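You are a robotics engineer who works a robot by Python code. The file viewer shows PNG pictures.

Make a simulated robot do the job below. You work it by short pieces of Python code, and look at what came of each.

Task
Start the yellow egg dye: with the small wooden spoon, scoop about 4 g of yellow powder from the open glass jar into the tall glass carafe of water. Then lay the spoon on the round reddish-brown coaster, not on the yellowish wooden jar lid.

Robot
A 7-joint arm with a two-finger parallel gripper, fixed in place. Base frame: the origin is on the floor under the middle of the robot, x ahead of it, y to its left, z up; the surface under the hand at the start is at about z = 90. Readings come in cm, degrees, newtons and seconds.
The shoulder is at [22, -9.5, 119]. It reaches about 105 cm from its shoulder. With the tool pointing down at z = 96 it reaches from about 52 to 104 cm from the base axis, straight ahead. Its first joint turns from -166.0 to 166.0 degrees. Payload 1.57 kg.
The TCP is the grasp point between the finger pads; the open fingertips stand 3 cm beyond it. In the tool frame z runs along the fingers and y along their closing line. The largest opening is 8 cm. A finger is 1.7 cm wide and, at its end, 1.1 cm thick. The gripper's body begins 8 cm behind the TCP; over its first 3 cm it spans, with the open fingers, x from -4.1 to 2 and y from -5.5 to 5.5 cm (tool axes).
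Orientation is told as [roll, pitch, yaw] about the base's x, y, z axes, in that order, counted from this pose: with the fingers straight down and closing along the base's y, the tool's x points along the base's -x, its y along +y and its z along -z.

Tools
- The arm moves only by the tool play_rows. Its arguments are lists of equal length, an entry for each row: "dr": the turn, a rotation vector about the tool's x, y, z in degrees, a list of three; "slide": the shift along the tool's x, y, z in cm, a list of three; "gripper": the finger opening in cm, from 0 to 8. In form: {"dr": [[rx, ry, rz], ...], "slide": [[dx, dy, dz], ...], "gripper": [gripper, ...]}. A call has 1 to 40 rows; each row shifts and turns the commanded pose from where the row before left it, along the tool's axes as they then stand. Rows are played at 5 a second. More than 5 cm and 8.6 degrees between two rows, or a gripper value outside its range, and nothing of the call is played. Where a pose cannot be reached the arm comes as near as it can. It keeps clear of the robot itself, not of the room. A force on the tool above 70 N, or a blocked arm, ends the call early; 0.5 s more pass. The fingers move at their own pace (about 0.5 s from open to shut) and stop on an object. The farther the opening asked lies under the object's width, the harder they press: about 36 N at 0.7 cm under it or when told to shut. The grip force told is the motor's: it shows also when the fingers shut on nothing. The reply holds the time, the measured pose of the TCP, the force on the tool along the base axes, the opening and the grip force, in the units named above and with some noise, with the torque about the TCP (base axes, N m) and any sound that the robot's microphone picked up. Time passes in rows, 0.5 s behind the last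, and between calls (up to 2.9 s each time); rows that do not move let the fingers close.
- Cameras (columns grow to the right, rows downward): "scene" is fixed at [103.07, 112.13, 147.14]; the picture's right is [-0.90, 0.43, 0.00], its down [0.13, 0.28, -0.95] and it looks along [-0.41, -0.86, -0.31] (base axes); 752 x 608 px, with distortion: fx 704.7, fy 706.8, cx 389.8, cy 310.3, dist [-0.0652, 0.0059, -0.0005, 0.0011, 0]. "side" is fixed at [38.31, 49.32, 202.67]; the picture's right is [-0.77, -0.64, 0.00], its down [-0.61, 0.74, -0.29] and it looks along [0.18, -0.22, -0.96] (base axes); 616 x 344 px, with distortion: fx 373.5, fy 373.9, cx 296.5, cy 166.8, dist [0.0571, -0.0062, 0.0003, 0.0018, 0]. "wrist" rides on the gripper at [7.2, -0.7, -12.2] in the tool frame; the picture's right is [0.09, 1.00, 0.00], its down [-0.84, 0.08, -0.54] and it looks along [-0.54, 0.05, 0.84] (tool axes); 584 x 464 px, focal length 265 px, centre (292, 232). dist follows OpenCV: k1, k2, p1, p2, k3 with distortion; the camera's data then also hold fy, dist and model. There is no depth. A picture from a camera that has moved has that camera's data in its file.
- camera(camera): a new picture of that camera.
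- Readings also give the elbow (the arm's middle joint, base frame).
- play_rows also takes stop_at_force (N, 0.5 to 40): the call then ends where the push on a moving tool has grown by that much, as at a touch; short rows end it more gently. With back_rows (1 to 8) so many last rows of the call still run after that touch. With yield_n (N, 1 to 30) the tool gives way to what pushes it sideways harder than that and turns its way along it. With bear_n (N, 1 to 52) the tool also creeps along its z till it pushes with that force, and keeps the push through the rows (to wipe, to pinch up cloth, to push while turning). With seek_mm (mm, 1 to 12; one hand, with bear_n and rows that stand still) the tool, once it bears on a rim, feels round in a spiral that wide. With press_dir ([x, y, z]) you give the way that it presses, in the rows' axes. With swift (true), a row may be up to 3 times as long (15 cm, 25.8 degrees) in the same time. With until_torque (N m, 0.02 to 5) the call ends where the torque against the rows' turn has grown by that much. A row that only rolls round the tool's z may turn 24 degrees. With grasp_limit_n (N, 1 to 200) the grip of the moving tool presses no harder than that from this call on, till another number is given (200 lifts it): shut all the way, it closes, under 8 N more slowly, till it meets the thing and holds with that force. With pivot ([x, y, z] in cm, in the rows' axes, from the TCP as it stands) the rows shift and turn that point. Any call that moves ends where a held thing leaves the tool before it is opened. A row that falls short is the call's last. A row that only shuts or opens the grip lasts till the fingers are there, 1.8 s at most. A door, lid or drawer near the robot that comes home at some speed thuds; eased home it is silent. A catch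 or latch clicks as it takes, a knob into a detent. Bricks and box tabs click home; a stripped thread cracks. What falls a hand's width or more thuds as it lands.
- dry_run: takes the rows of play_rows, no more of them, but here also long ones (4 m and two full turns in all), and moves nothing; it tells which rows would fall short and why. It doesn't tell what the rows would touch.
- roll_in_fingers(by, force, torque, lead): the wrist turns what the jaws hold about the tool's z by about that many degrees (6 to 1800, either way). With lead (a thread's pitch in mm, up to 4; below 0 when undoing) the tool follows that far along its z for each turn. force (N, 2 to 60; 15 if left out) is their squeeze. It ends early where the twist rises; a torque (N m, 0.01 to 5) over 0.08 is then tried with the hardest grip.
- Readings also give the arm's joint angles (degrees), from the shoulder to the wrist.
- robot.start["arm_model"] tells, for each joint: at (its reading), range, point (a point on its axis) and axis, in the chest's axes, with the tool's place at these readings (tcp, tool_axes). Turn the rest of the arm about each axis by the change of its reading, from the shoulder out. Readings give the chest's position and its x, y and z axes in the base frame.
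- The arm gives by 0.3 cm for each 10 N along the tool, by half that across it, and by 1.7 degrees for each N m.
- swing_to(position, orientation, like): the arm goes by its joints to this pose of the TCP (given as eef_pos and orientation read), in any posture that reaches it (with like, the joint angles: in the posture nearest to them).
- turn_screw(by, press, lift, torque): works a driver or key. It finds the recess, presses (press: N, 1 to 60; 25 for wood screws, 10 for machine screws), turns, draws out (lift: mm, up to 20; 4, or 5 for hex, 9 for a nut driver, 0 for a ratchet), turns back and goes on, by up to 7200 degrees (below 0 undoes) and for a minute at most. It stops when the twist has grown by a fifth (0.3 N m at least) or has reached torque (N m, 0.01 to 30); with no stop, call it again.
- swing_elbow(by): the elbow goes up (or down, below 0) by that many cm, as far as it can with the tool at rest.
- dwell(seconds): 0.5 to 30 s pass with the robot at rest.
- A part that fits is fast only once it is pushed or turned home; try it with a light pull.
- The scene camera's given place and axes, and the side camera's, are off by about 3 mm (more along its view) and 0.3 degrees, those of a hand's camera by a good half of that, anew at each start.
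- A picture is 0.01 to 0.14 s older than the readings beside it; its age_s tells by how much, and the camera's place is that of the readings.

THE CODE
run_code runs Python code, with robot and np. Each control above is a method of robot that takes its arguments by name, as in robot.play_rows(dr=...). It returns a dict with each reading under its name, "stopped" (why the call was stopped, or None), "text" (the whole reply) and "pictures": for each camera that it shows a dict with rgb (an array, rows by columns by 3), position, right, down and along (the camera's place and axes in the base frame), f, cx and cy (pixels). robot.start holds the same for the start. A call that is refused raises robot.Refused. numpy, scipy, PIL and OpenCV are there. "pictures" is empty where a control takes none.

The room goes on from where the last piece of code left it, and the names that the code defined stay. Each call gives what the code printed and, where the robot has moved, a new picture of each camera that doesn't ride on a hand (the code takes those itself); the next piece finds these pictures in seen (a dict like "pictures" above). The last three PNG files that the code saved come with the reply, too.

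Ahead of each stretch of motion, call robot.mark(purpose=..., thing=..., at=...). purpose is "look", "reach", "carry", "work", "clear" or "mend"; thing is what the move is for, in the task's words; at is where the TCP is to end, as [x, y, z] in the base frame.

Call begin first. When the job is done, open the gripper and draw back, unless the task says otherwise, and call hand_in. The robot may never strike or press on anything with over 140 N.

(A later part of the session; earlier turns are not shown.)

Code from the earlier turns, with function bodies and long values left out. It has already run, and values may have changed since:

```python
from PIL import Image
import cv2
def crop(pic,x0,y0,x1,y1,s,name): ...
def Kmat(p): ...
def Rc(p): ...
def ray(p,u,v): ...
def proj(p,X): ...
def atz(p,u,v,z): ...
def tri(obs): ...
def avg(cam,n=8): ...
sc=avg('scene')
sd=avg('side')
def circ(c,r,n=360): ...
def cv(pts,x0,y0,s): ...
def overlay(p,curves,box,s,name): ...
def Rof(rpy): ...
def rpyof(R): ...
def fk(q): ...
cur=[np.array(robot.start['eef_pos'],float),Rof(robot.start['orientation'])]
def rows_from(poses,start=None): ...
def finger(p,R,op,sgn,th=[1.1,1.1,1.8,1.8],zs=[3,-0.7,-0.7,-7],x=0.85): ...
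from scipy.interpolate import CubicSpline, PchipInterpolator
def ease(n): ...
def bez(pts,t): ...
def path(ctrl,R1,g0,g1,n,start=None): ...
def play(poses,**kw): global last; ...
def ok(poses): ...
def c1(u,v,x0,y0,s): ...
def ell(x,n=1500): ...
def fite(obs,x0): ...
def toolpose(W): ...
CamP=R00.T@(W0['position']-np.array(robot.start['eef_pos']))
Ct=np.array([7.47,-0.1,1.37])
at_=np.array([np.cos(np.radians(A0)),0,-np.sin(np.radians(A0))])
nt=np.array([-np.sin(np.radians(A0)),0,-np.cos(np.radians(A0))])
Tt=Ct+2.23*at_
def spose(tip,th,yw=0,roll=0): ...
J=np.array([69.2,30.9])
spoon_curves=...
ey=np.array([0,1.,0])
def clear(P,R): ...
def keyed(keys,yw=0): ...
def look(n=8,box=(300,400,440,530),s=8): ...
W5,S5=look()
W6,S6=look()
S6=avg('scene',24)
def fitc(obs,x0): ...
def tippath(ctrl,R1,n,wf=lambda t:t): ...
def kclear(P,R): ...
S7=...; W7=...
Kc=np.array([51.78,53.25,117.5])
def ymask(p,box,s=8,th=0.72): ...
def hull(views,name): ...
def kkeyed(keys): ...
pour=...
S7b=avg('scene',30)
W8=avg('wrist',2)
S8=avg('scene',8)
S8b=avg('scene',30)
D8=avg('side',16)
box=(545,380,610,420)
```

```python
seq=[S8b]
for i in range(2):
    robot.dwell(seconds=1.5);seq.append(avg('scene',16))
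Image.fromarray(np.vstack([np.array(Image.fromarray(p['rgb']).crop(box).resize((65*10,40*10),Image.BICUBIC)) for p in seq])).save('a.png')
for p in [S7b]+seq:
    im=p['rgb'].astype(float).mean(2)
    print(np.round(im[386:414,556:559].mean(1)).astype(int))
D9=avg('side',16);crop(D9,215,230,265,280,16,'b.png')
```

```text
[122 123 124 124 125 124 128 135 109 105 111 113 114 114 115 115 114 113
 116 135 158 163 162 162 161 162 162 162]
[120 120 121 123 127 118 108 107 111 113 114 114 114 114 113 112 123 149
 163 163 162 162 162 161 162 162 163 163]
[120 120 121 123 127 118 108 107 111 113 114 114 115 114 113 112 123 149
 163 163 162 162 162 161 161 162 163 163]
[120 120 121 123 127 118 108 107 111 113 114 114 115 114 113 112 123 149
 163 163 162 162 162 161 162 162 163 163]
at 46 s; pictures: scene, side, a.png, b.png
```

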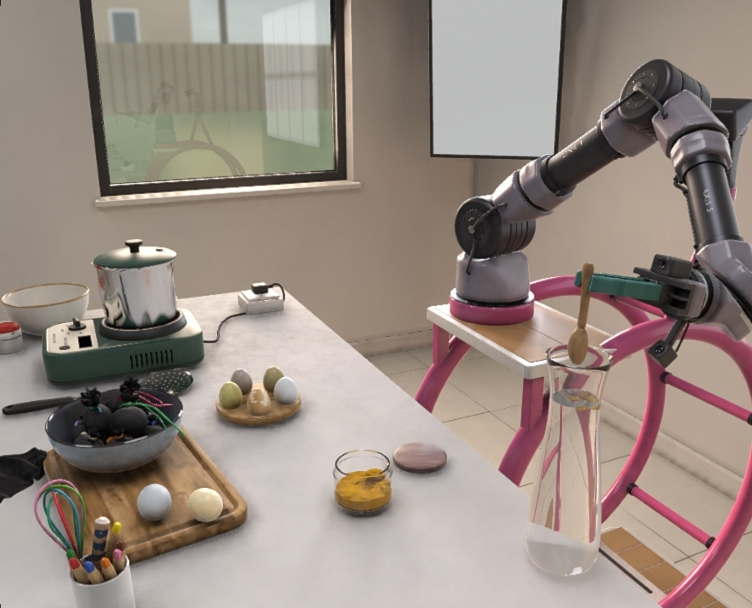

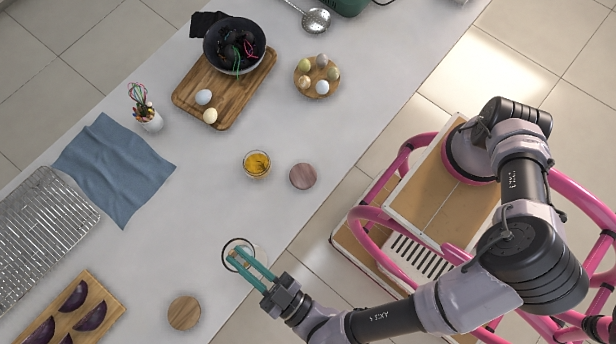

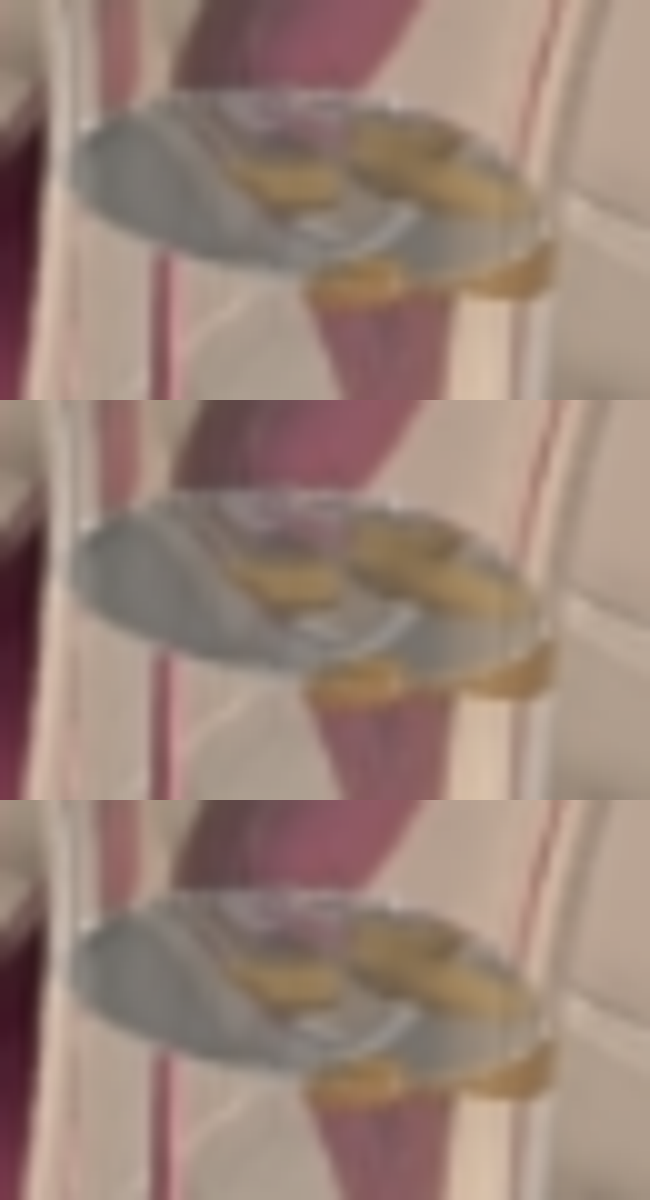

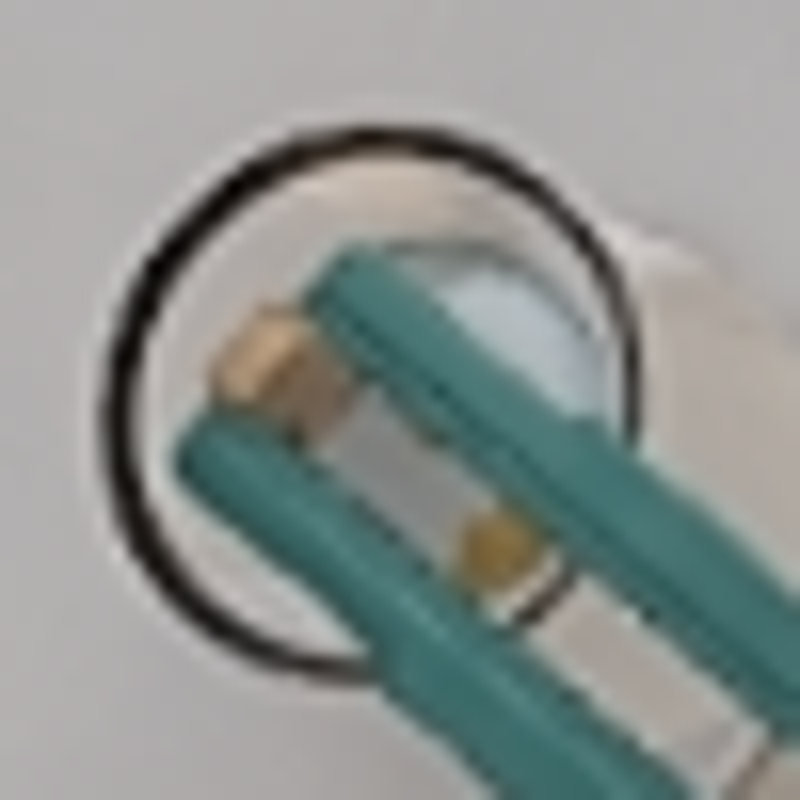

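```python
t0=cur[0]+cur[1]@Tt;t1=np.array([58,43,119.5])
poses=tippath([t0+[0,0,6],t0+[1.5,-3,7],t1],spose(t1,75,12)[1],11,lambda t:t*t)
print([kclear(P,R) for P,R,g in poses],[(P+R@CamP).round(0) for P,R,g in poses])
if ok(poses) and min(kclear(P,R) for P,R,g in poses)>1.5:
    robot.mark(purpose='carry',thing='small wooden spoon back to the jar',at=poses[-1][0].tolist())
    play(poses)
    D10=avg('side',40);S10=avg('scene',20);W10=avg('wrist',4)
    crop(D10,220,235,260,275,24,'a.png');crop(S10,515,335,625,585,5,'b.png');crop(W10,0,0,584,464,2,'c.png')
```

```text
[np.float64(2.3), np.float64(2.6), np.float64(3.0), np.float64(3.5), np.float64(3.9), np.float64(4.1), np.float64(4.5), np.float64(5.3), np.float64(6.4), np.float64(7.5), np.float64(7.9)] [array([ 39.,  53., 116.]), array([ 39.,  53., 117.]), array([ 39.,  52., 119.]), array([ 39.,  52., 120.]), array([ 40.,  50., 122.]), array([ 41.,  49., 123.]), array([ 42.,  46., 123.]), array([ 43.,  44., 124.]), array([ 44.,  42., 124.]), array([ 45.,  40., 124.]), array([ 46.,  40., 124.])]
clock: 49.7
eef_pos: [58.2, 43.18, 129.42]
orientation: [-0.6, -82.1, 12.6]
contact_force: [-0.1, -0.5, -0.5]
moment: [-0.03, 0.0, 0.01]
opening: 1.16
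grip_force: 36.1
joint angles: [-95.5, 24.7, -27.3, 113.7, -119.4, 64.4, 123.1]
elbow: [21.65, 11.92, 156.96]
joints allow a turn about the tool's z of: [50.0, -310.0]
chest position: [22.07, 0.07, 118.97]
chest axes: [[1.0, 0.0, -0.0007], [0.0, 1.0, -0.0005], [0.0007, 0.0005, 1.0]]
cmd [ 58.17  43.14 129.24] [ -0.  -82.5  12. ] stopped None
at 50 s; pictures: scene, side, a.png, b.png, c.png
```

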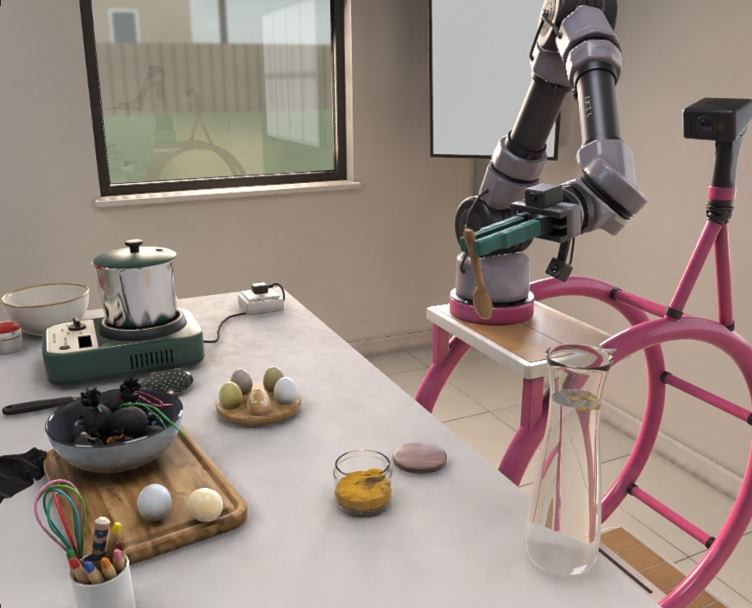

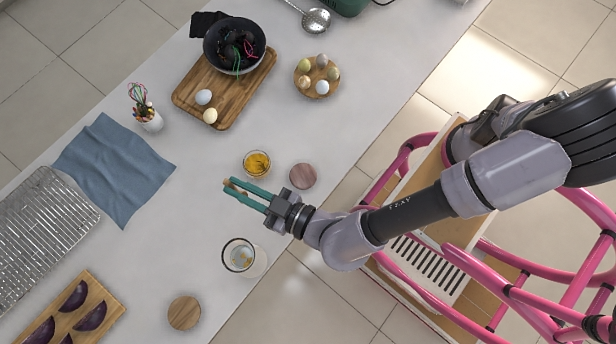

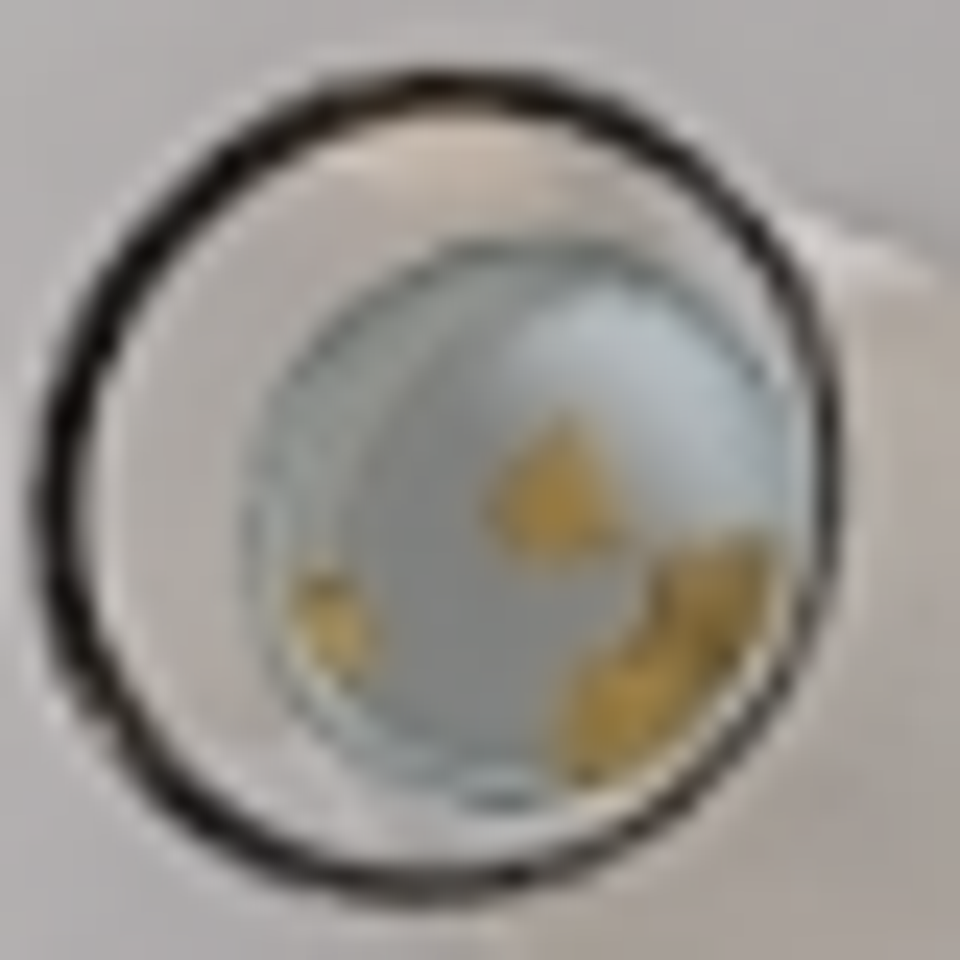

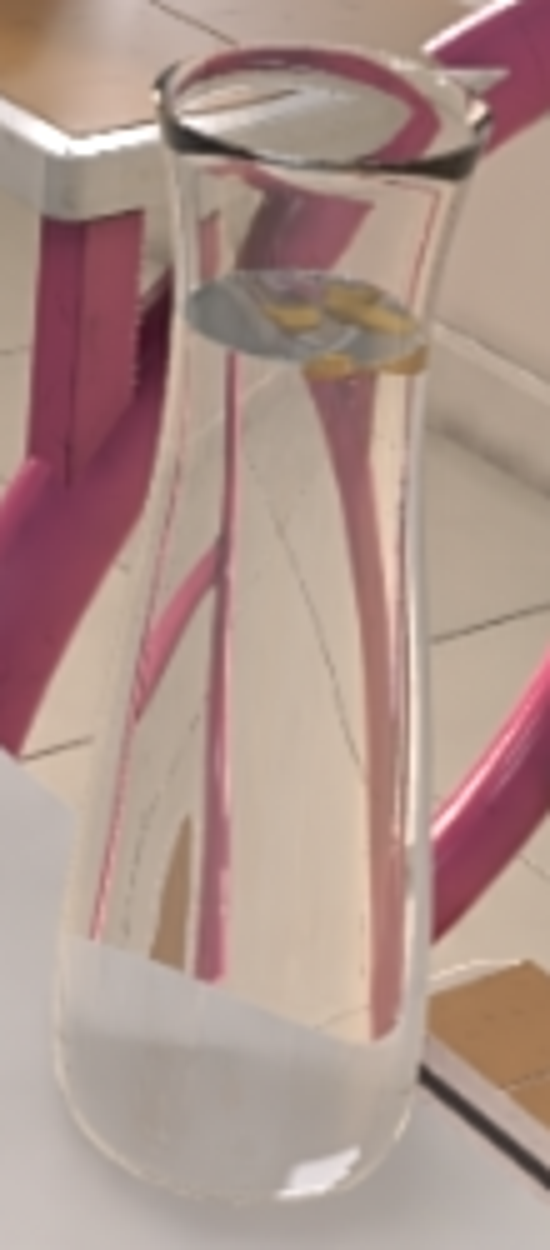

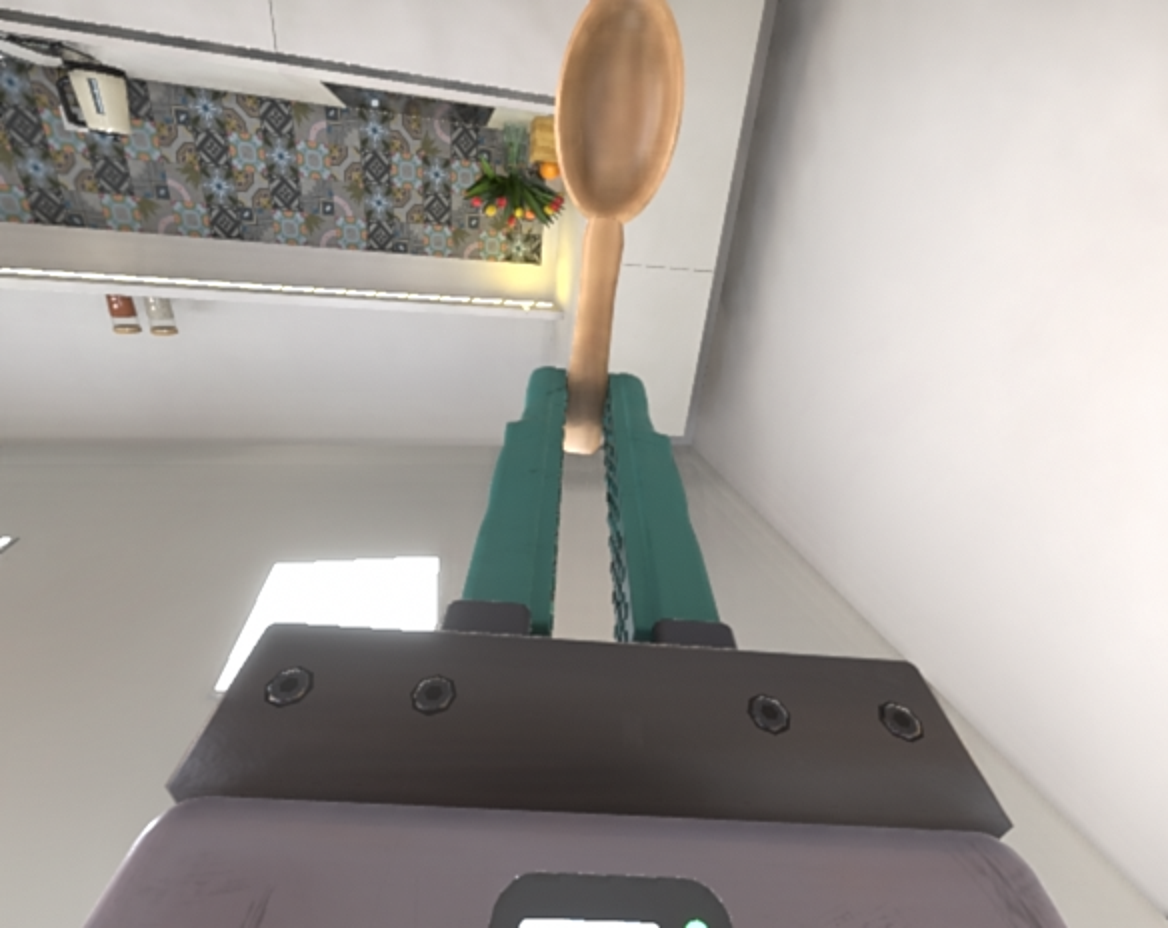

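```python
bx=(520,385,615,580)
Image.fromarray(np.hstack([np.array(Image.fromarray(p['rgb']).crop(bx).resize((95*5,195*5),Image.BICUBIC)) for p in (S7b,S8b,seq[-1],S10)])).save('a.png')
for p in [S7b,seq[-1],S10]:
    im=p['rgb'].astype(float).mean(2)
    print(np.round(im[386:414,556:559].mean(1)).astype(int))
def farea(D):
    im=D['rgb'].astype(float);y=im[...,0]-im[...,2];y0=sd['rgb'].astype(float);y0=y0[...,0]-y0[...,2]
    d=(y-y0)[240:272,226:258];return d,d[d>6].sum()
d,s_=farea(D10);print(s_,d.max(),s_/95*0.237**2)
im=W7['rgb'][0:80,275:360].astype(float);g=im[...,1];g=np.clip((g-70)/(210-70),0,1)*255
Image.fromarray(g.astype(np.uint8)).resize((85*13,80*13),Image.BICUBIC).save('b.png')
crop(S10,545,383,607,418,18,'c.png')
```

```text
[122 123 124 124 125 124 128 135 109 105 111 113 114 114 115 115 114 113
 116 135 158 163 162 162 161 162 162 162]
[120 120 121 123 127 118 108 107 111 113 114 114 115 114 113 112 123 149
 163 163 162 162 162 161 162 162 163 163]
[123 124 124 125 126 118 108 107 111 113 114 114 114 114 113 112 123 149
 163 163 162 162 162 161 162 162 163 163]
7048.0 88.0 4.167148547368421
at 50 s; pictures: a.png, b.png, c.png
```

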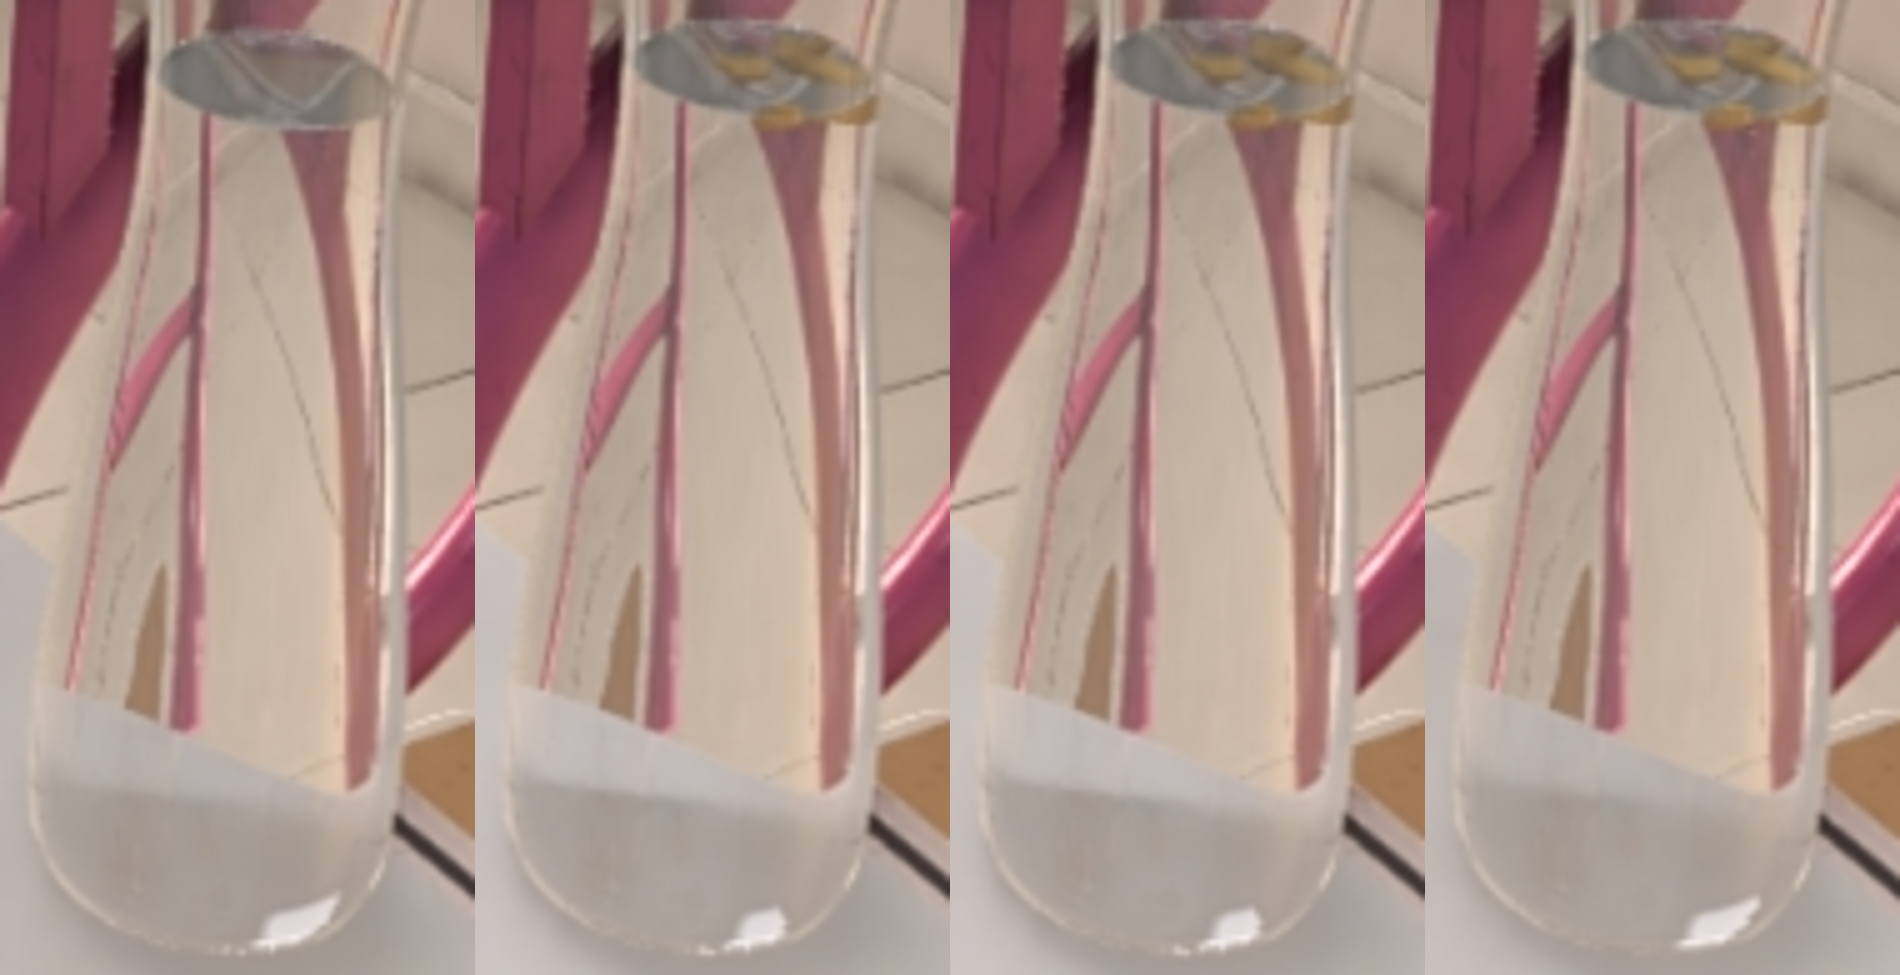

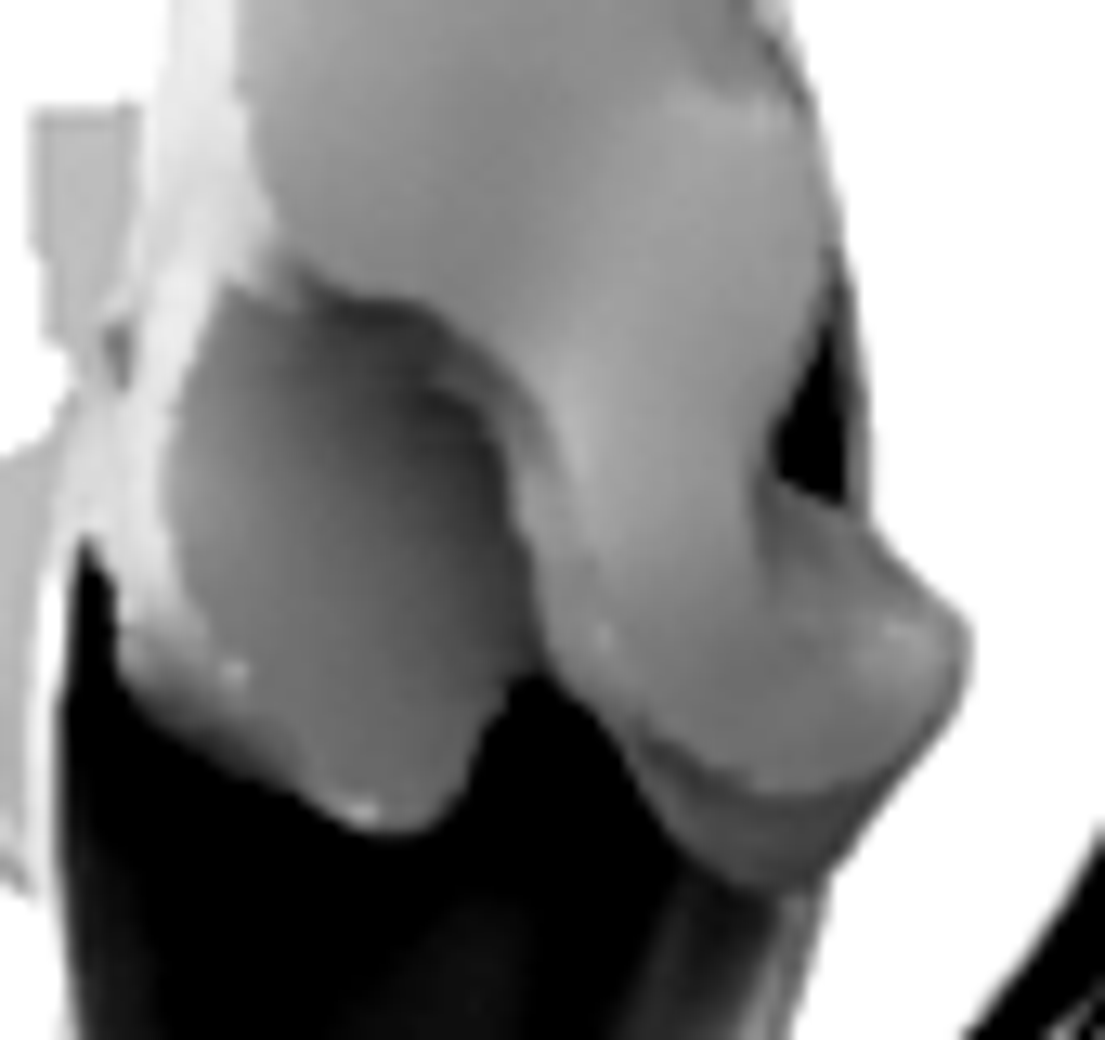

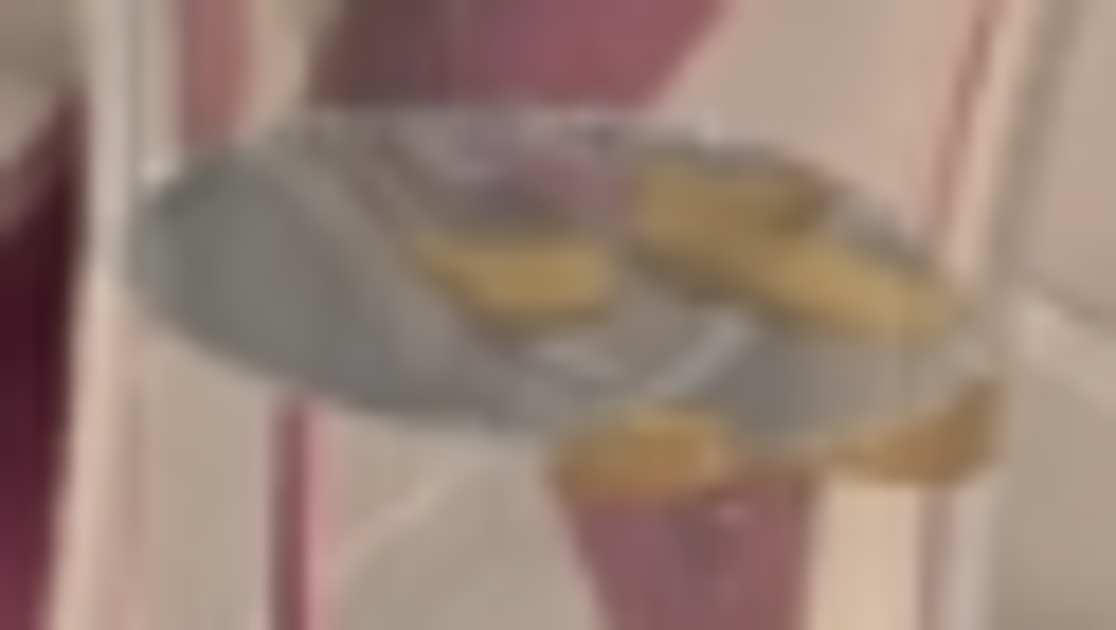

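```python
def ortho(p,c,z,half=5,n=700):
    g=np.linspace(-half,half,n);xx,yy=np.meshgrid(g,-g);X=np.c_[c[0]+xx.ravel(),c[1]+yy.ravel(),np.full(n*n,z)]
    q=proj(p,X).astype(np.float32).reshape(n,n,2);im=cv2.remap(p['rgb'],q[...,0],q[...,1],cv2.INTER_CUBIC)
    for k in range(-4,5,2):
        for l in range(-4,5,2): cv2.circle(im,(int(n/2+k*n/2/half),int(n/2+l*n/2/half)),3,(0,0,255),-1)
    return im
Image.fromarray(np.hstack([ortho(D10,J,93),ortho(S10,J,93.3),ortho(W6,J,93.2)])).save('a.png')
print(fitc([(W5,cv([(228,395),(260,325),(340,290),(740,328),(822,425),(760,508),(290,480),(540,278)],150,0,3.5)),(W6,cv([(278,160),(802,160),(550,462),(340,350),(725,365)],150,0,3.5))],[69.2,30.8,96.3,3.7]))
```

```text
(array([69.26, 30.77, 96.18,  3.63]), array([ 0.9, -0.9,  0. , -0.4, -0.8, -0.1,  0.5,  1.3, -1. ,  0.7, -0.2,
        0.3,  0.3]))
at 50 s; pictures: none, as the robot has not moved
```

View /workdir/runs/start0/a.png

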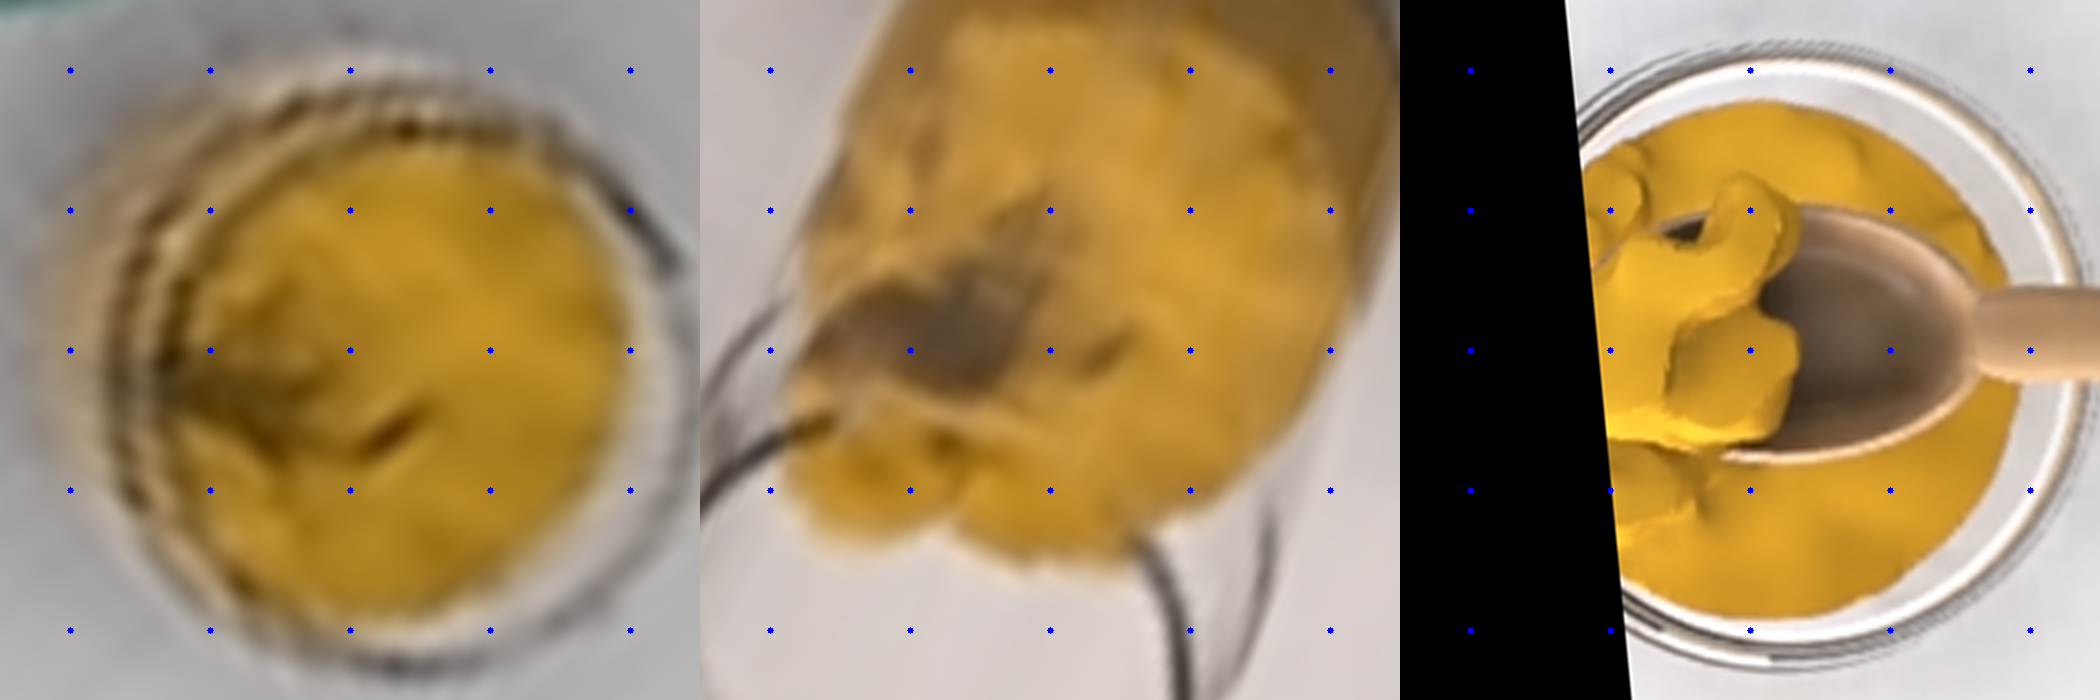

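```python
J=np.array([69.22,30.8])
def keyed(keys,yw=0):
    k=np.array(keys,float);f=PchipInterpolator(k[:,0],k[:,1:]);c,s=np.cos(np.radians(yw)),np.sin(np.radians(yw))
    return [(*spose([J[0]+v[0]*c,J[1]+v[0]*s,v[1]],v[2],yw),0) for v in f(np.arange(k[0,0]+1,k[-1,0]+1))]
YW=45
keys2=[(0,0.9,98.5,55),(1,0.88,98.0,55),(4,0.65,94.6,56),(6,0.25,92.8,57),(9,-0.7,91.75,56),(13,-2.1,91.75,47),(17,-3.25,91.9,40.3),(21,-3.2,93.3,31.5),(25,-2.9,95.2,18.5),(29,-2.5,97.4,3),(31,-2.3,98.2,0)]
scoop2=keyed(keys2,YW)
print([clear(P,R)[:3] for P,R,g in scoop2][::3])
t0=cur[0]+cur[1]@Tt;t1=np.array([J[0]+0.9*.707,J[1]+0.9*.707,98.5])
poses=tippath([t0+[5,-7,-3],t1+[0,0,9],t1],spose(t1,55,YW)[1],15,lambda t:min(1,t*1.1))
if ok(poses+scoop2[:25]) and ok(poses+scoop2[::2]):
    robot.mark(purpose='carry',thing='small wooden spoon back to the jar',at=poses[-1][0].tolist())
    play(poses);W11,S11=look(4,(280,380,460,530),6);print(ok(scoop2))
```

```text
[(np.float64(2.52), 9, np.float64(97.92)), (np.float64(0.61), 9, np.float64(94.53)), (np.float64(0.38), np.float64(2.06), np.float64(92.23)), (np.float64(0.69), np.float64(2.17), np.float64(91.67)), (np.float64(0.6), np.float64(1.85), np.float64(91.63)), (np.float64(0.72), np.float64(0.82), np.float64(91.68)), (np.float64(0.44), np.float64(0.71), np.float64(92.23)), (np.float64(0.49), np.float64(0.79), np.float64(93.44)), (np.float64(0.51), np.float64(0.7), np.float64(94.76)), (np.float64(0.68), np.float64(1.12), np.float64(96.15)), (np.float64(1.33), np.float64(2.11), np.float64(97.25))]
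would fall short: row 10, 11, 12, 13, 14, 16, 17, 18, 19, 20, 21, 22 (row 10: joint 5 at its end (1 is at the shoulder); short by 2.2 cm and 3.0 degrees; another posture of the arm reaches the last pose)
at 50 s; pictures: scene, side
```

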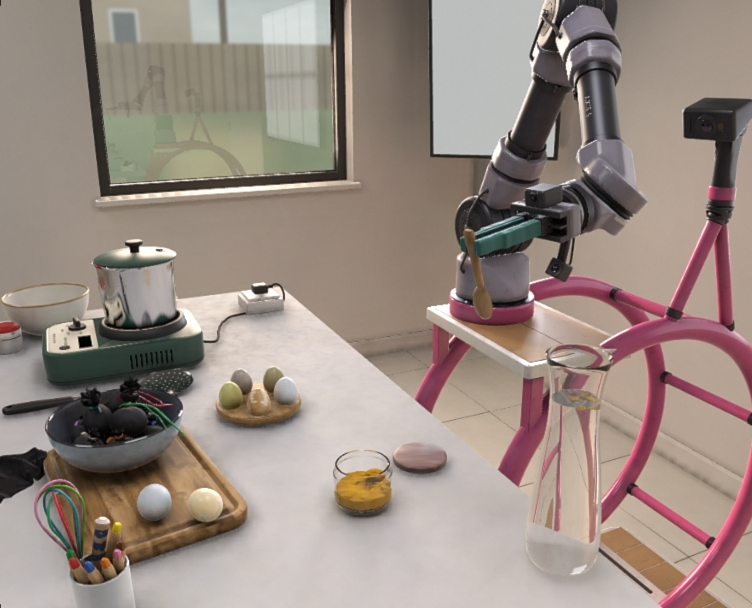

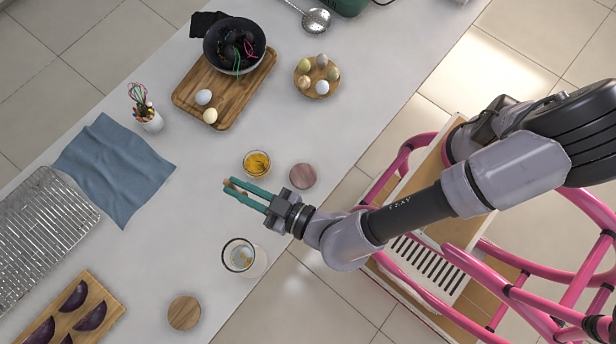

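```python
def keyed(keys,yw=0):
    k=np.array(keys,float);f=PchipInterpolator(k[:,0],k[:,1:]);c,s=np.cos(np.radians(yw)),np.sin(np.radians(yw))
    return [(*spose([J[0]+v[0]*c-v[3]*s,J[1]+v[0]*s+v[3]*c,v[1]],v[2],yw),0) for v in f(np.arange(k[0,0],k[-1,0]+1))]
def plan2(YW,o):
    k2=[(0,0.7,98.5,55,o),(1,0.68,98.0,55,o),(4,0.5,94.6,57,o),(6,0.15,92.8,58,o),(9,-0.75,91.75,57,o),(13,-2.1,91.75,48,o),(17,-3.15,91.9,41.7,o),(21,-3.1,93.3,32.7,o),(25,-2.85,95.2,19,o*.8),(29,-2.5,97.4,3,o*.4),(31,-2.3,98.2,0,o*.3)]
    sc_=keyed(k2,YW);t1=sc_[0][0]+sc_[0][1]@Tt;t0=cur[0]+cur[1]@Tt
    return tippath([t0+[5,-7,-3],t1+[0,0,9],t1],sc_[0][1],15,lambda t:min(1,t*1.1)),sc_[1:]
for YW,o in [(35,-0.5),(30,-0.7),(25,-0.9),(20,-1.0),(15,-1.1)]:
    a,b2=plan2(YW,o);cl=np.array([clear(P,R)[:3] for P,R,g in b2]).min(0)
    print(YW,o,cl,ok(a+b2[:25]),ok(a+b2[2:12:3]+b2[12:]))
```

```text
would fall short: row 12, 13, 14, 16, 17, 18, 19, 20, 21, 22 (row 12: joint 5 at its end (1 is at the shoulder); short by 1.6 cm and 2.0 degrees; another posture of the arm reaches the last pose)
would fall short: row 12, 13, 14, 16, 17 (row 12: joint 5 at its end (1 is at the shoulder); short by 1.6 cm and 2.0 degrees; another posture of the arm reaches the last pose)
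35 -0.5 [ 0.51  0.7  91.64] False False
would fall short: row 14, 16, 17, 18, 19, 20, 21 (row 14: joint 5 at its end (1 is at the shoulder); short by 0.8 cm and 0.0 degrees; another posture of the arm reaches the last pose)
would fall short: row 14, 16, 17 (row 14: joint 5 at its end (1 is at the shoulder); short by 0.8 cm and 0.0 degrees; another posture of the arm reaches the last pose)
30 -0.7 [ 0.45  0.67 91.64] False False
would fall short: row 18, 19, 20, 21 (row 18: joint 5 at its end (1 is at the shoulder); short by 1.1 cm and 1.0 degrees; another posture of the arm reaches the last pose)
would fall short: row 16, 17 (row 16: joint 5 at its end (1 is at the shoulder); short by 1.7 cm and 1.0 degrees; another posture of the arm reaches the last pose)
25 -0.9 [ 0.38  0.61 91.64] False False
would fall short: row 20, 21 (row 20: joint 5 at its end (1 is at the shoulder); short by 0.5 cm and 0.0 degrees; another posture of the arm reaches the last pose)
would fall short: row 17 (row 17: joint 5 at its end (1 is at the shoulder); short by 1.3 cm and 1.0 degrees; another posture of the arm reaches the last pose)
20 -1.0 [ 0.34  0.57 91.64] False False
15 -1.1 [ 0.28  0.52 91.64] True True
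at 50 s; pictures: scene, side
```

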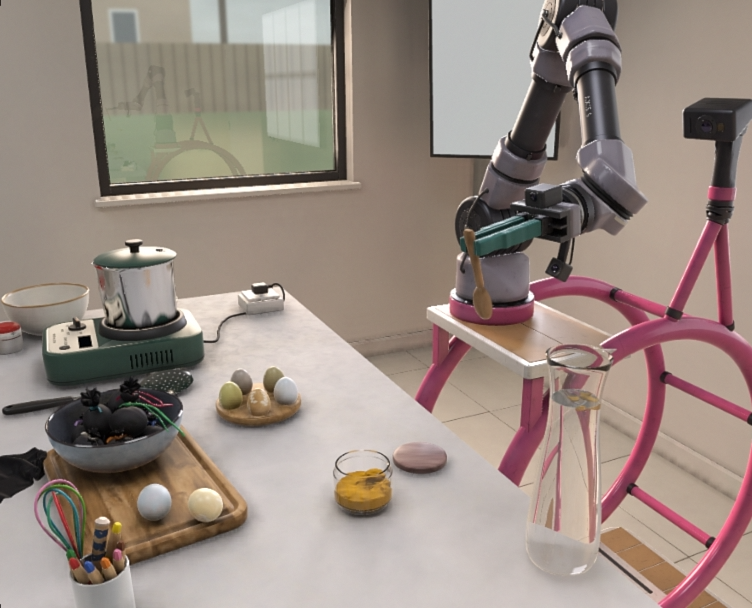

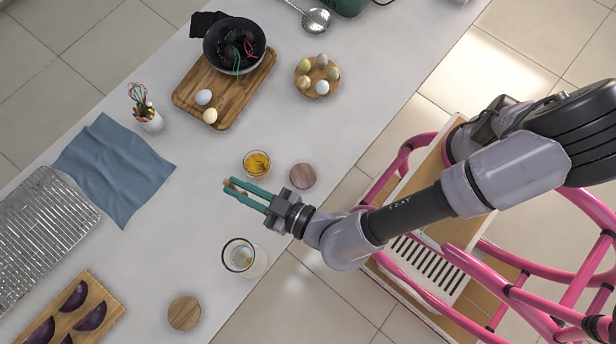

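```python
def plan2(YW,o):
    k2=[(0,0.6,98.5,55,o),(1,0.58,98.0,55,o),(4,0.35,94.6,57,o),(6,0.0,92.8,58,o),(9,-0.9,91.8,57,o),(13,-2.1,91.8,48.7,o),(17,-3.05,91.95,43,o),(21,-3.0,93.3,34,o),(25,-2.8,95.2,19.5,o*.8),(29,-2.45,97.4,3,o*.4),(31,-2.3,98.2,0,o*.3)]
    sc_=keyed(k2,YW);t1=sc_[0][0]+sc_[0][1]@Tt;t0=cur[0]+cur[1]@Tt
    return tippath([t0+[5,-7,-3],t1+[0,0,9],t1],sc_[0][1],15,lambda t:min(1,t*1.1)),sc_[1:]
a,scoop2=plan2(12,-1.2);print(np.array([clear(P,R)[:3] for P,R,g in scoop2]).min(0))
if ok(a+scoop2[:25]):
    robot.mark(purpose='carry',thing='small wooden spoon back to the jar',at=a[-1][0].tolist())
    play(a);W11,S11=look(4,(280,380,460,530),6);print(ok(scoop2))
```

```text
[ 0.34  0.55 91.69]
clock: 53.2
eef_pos: [73.39, 30.58, 107.7]
orientation: [0.0, -62.3, 12.2]
contact_force: [0.4, -0.4, -0.2]
moment: [0.0, -0.03, 0.01]
opening: 1.16
grip_force: 36.0
joint angles: [-57.9, 36.3, -11.6, 120.5, -145.4, 46.3, 154.2]
elbow: [38.2, 14.64, 151.62]
joints allow a turn about the tool's z of: [70.0, -360.0]
chest position: [22.09, 0.05, 118.96]
chest axes: [[1.0, 0.0, -0.0008], [0.0, 1.0, -0.0004], [0.0008, 0.0004, 1.0]]
cmd [ 73.47  30.58 107.59] [ -0.  -62.5  12. ] stopped None
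tip [69.95 29.69 98.78] [  0.4 -62.2  11.7]
True
at 53 s; pictures: scene, side, a.png, b.png, c.png
```

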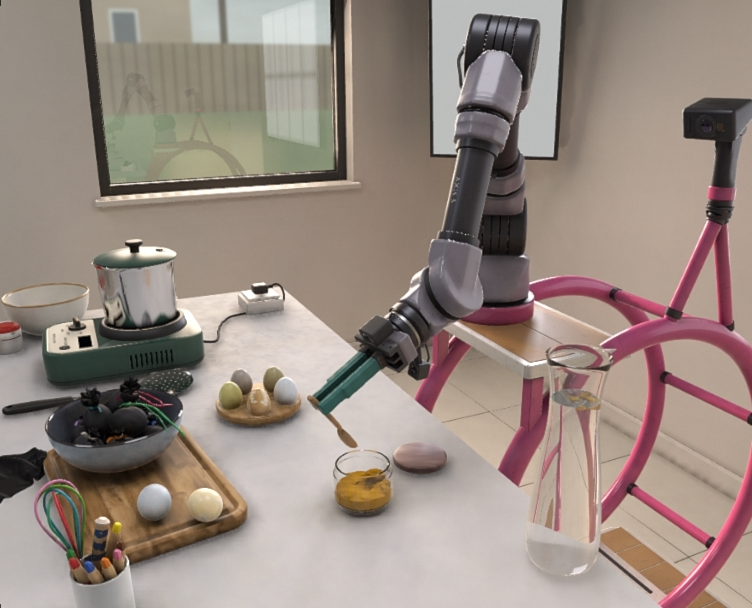

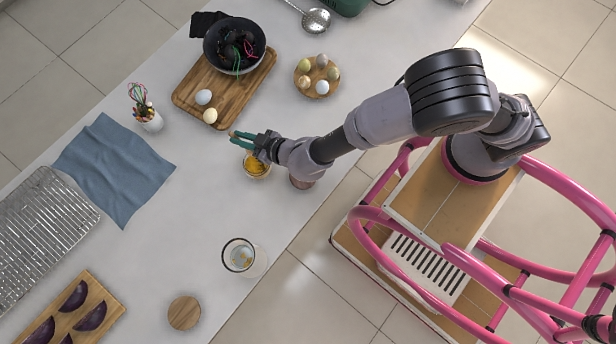

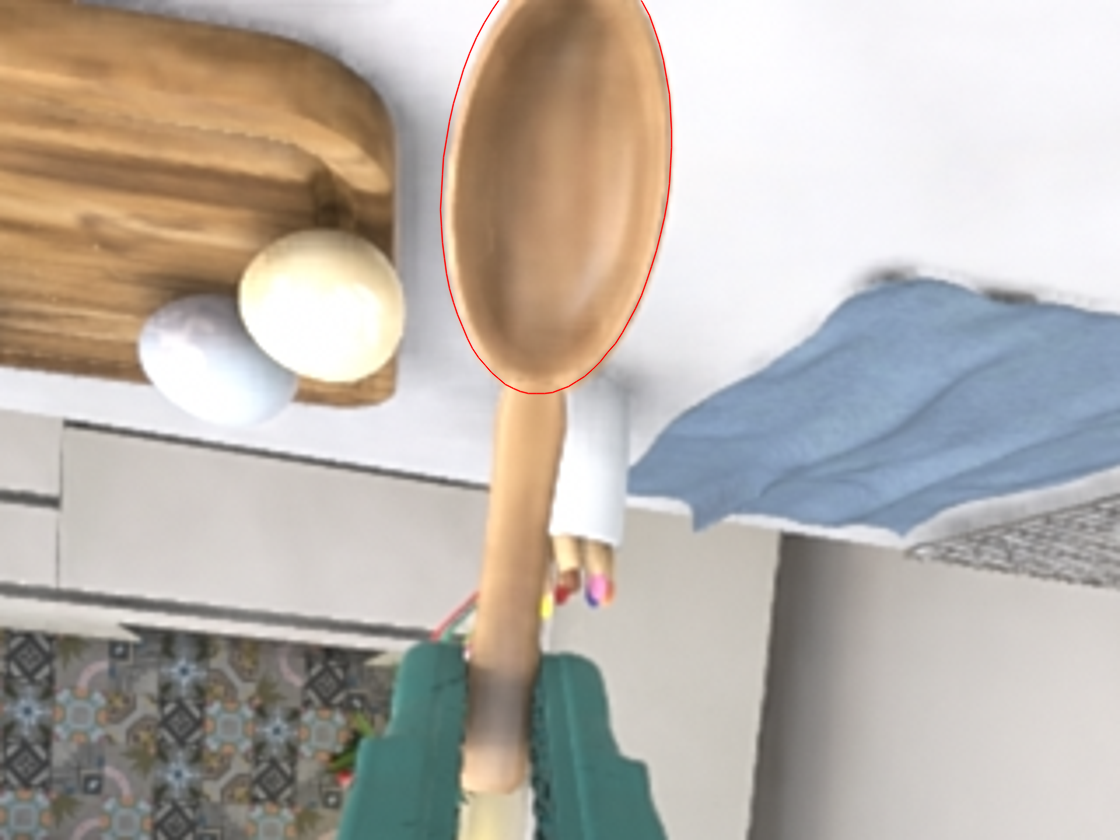

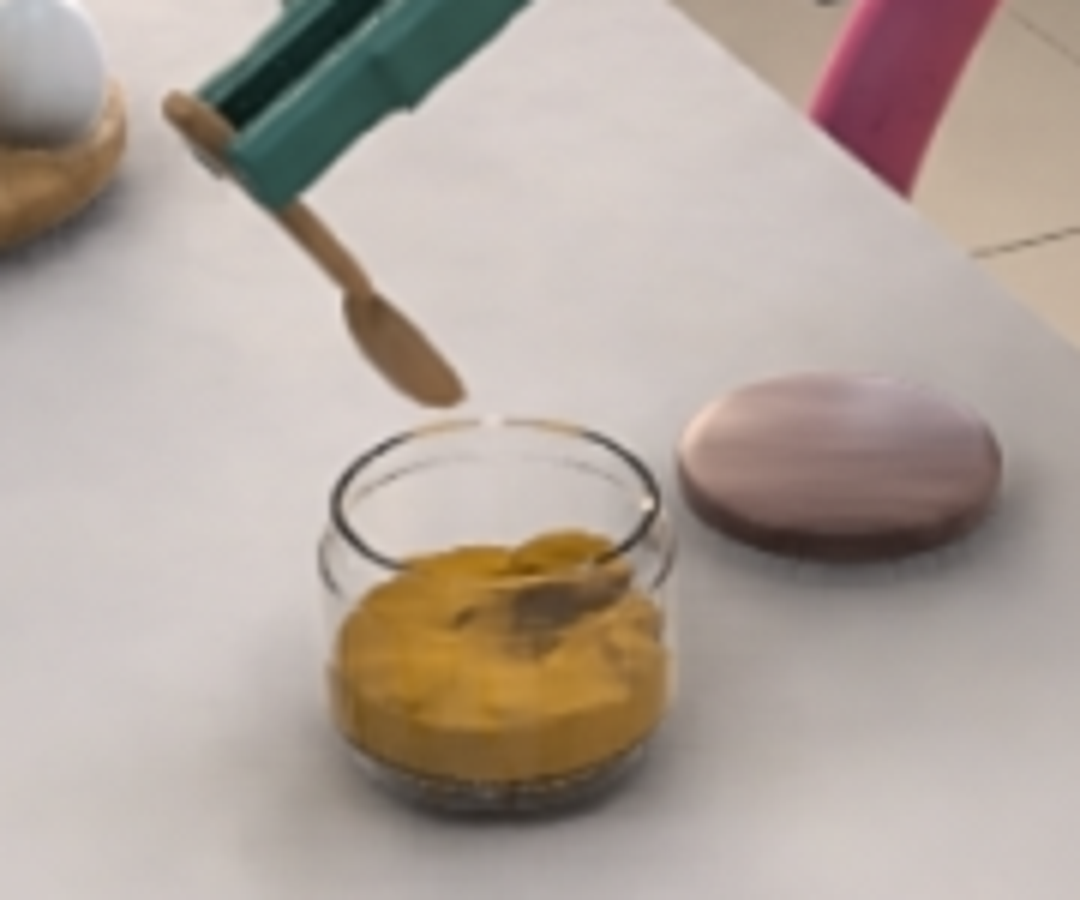

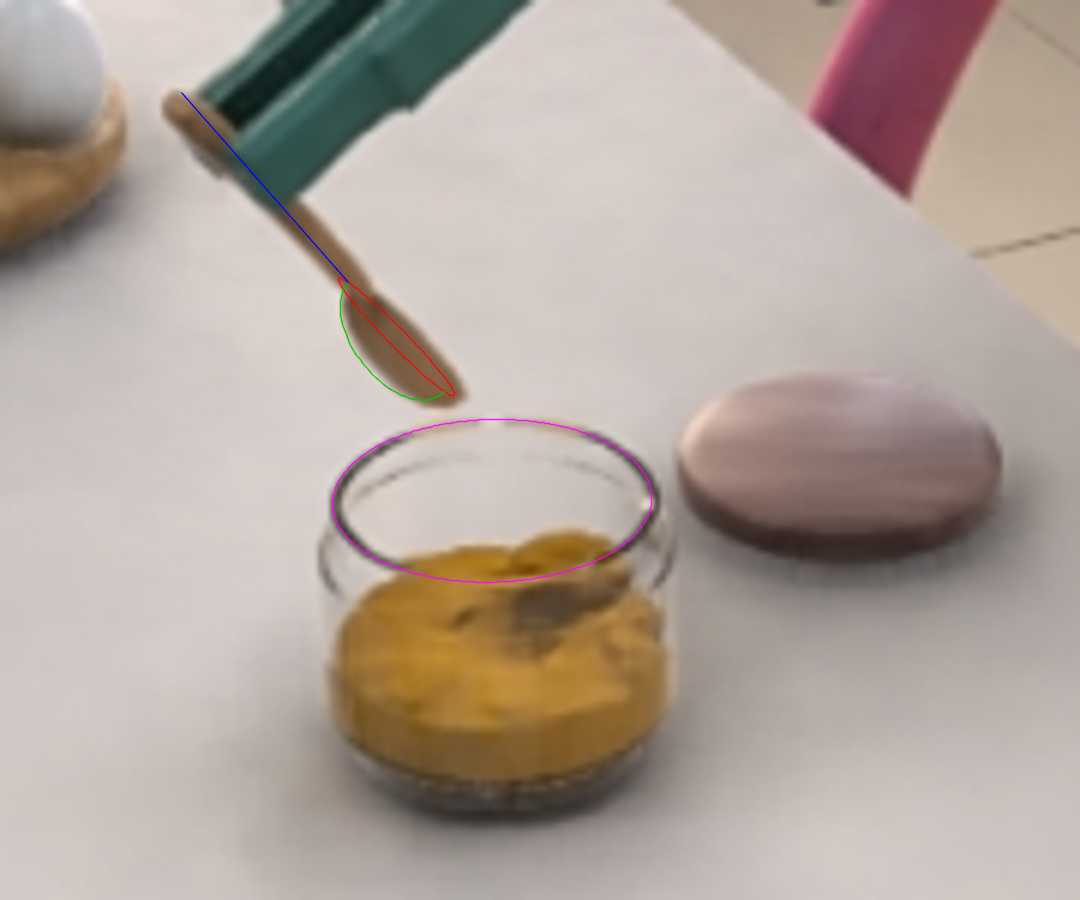

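```python
robot.mark(purpose='work',thing='yellow powder in the open glass jar',at=scoop2[-1][0].tolist())
play(scoop2);W12,S12=look(12);D12=avg('side',8)
Image.fromarray(np.vstack([np.array(Image.fromarray(p['rgb']).crop((340,430,400,465)).resize((60*16,35*16),Image.BICUBIC)) for p in (S6,S12)])).save('c.png')
```

```text
clock: 59.7
eef_pos: [76.19, 31.96, 100.76]
orientation: [0.0, -7.3, 12.2]
contact_force: [0.4, -0.3, 0.3]
moment: [0.01, 0.04, -0.02]
opening: 1.16
grip_force: 36.2
joint angles: [-22.4, 49.1, 25.5, 85.9, -45.9, 53.1, 34.5]
elbow: [54.08, 5.79, 144.6]
joints allow a turn about the tool's z of: [250.0, -210.0]
chest position: [22.12, -0.03, 118.89]
chest axes: [[1.0, -0.0001, -0.0011], [0.0001, 1.0, -0.0002], [0.0011, 0.0002, 1.0]]
cmd [ 76.27  32.03 100.53] [ 0.  -7.5 12. ] stopped None
tip [66.99 29.88 98.39] [ 0.3 -7.4 12.1]
at 60 s; pictures: scene, side, a.png, b.png, c.png
```

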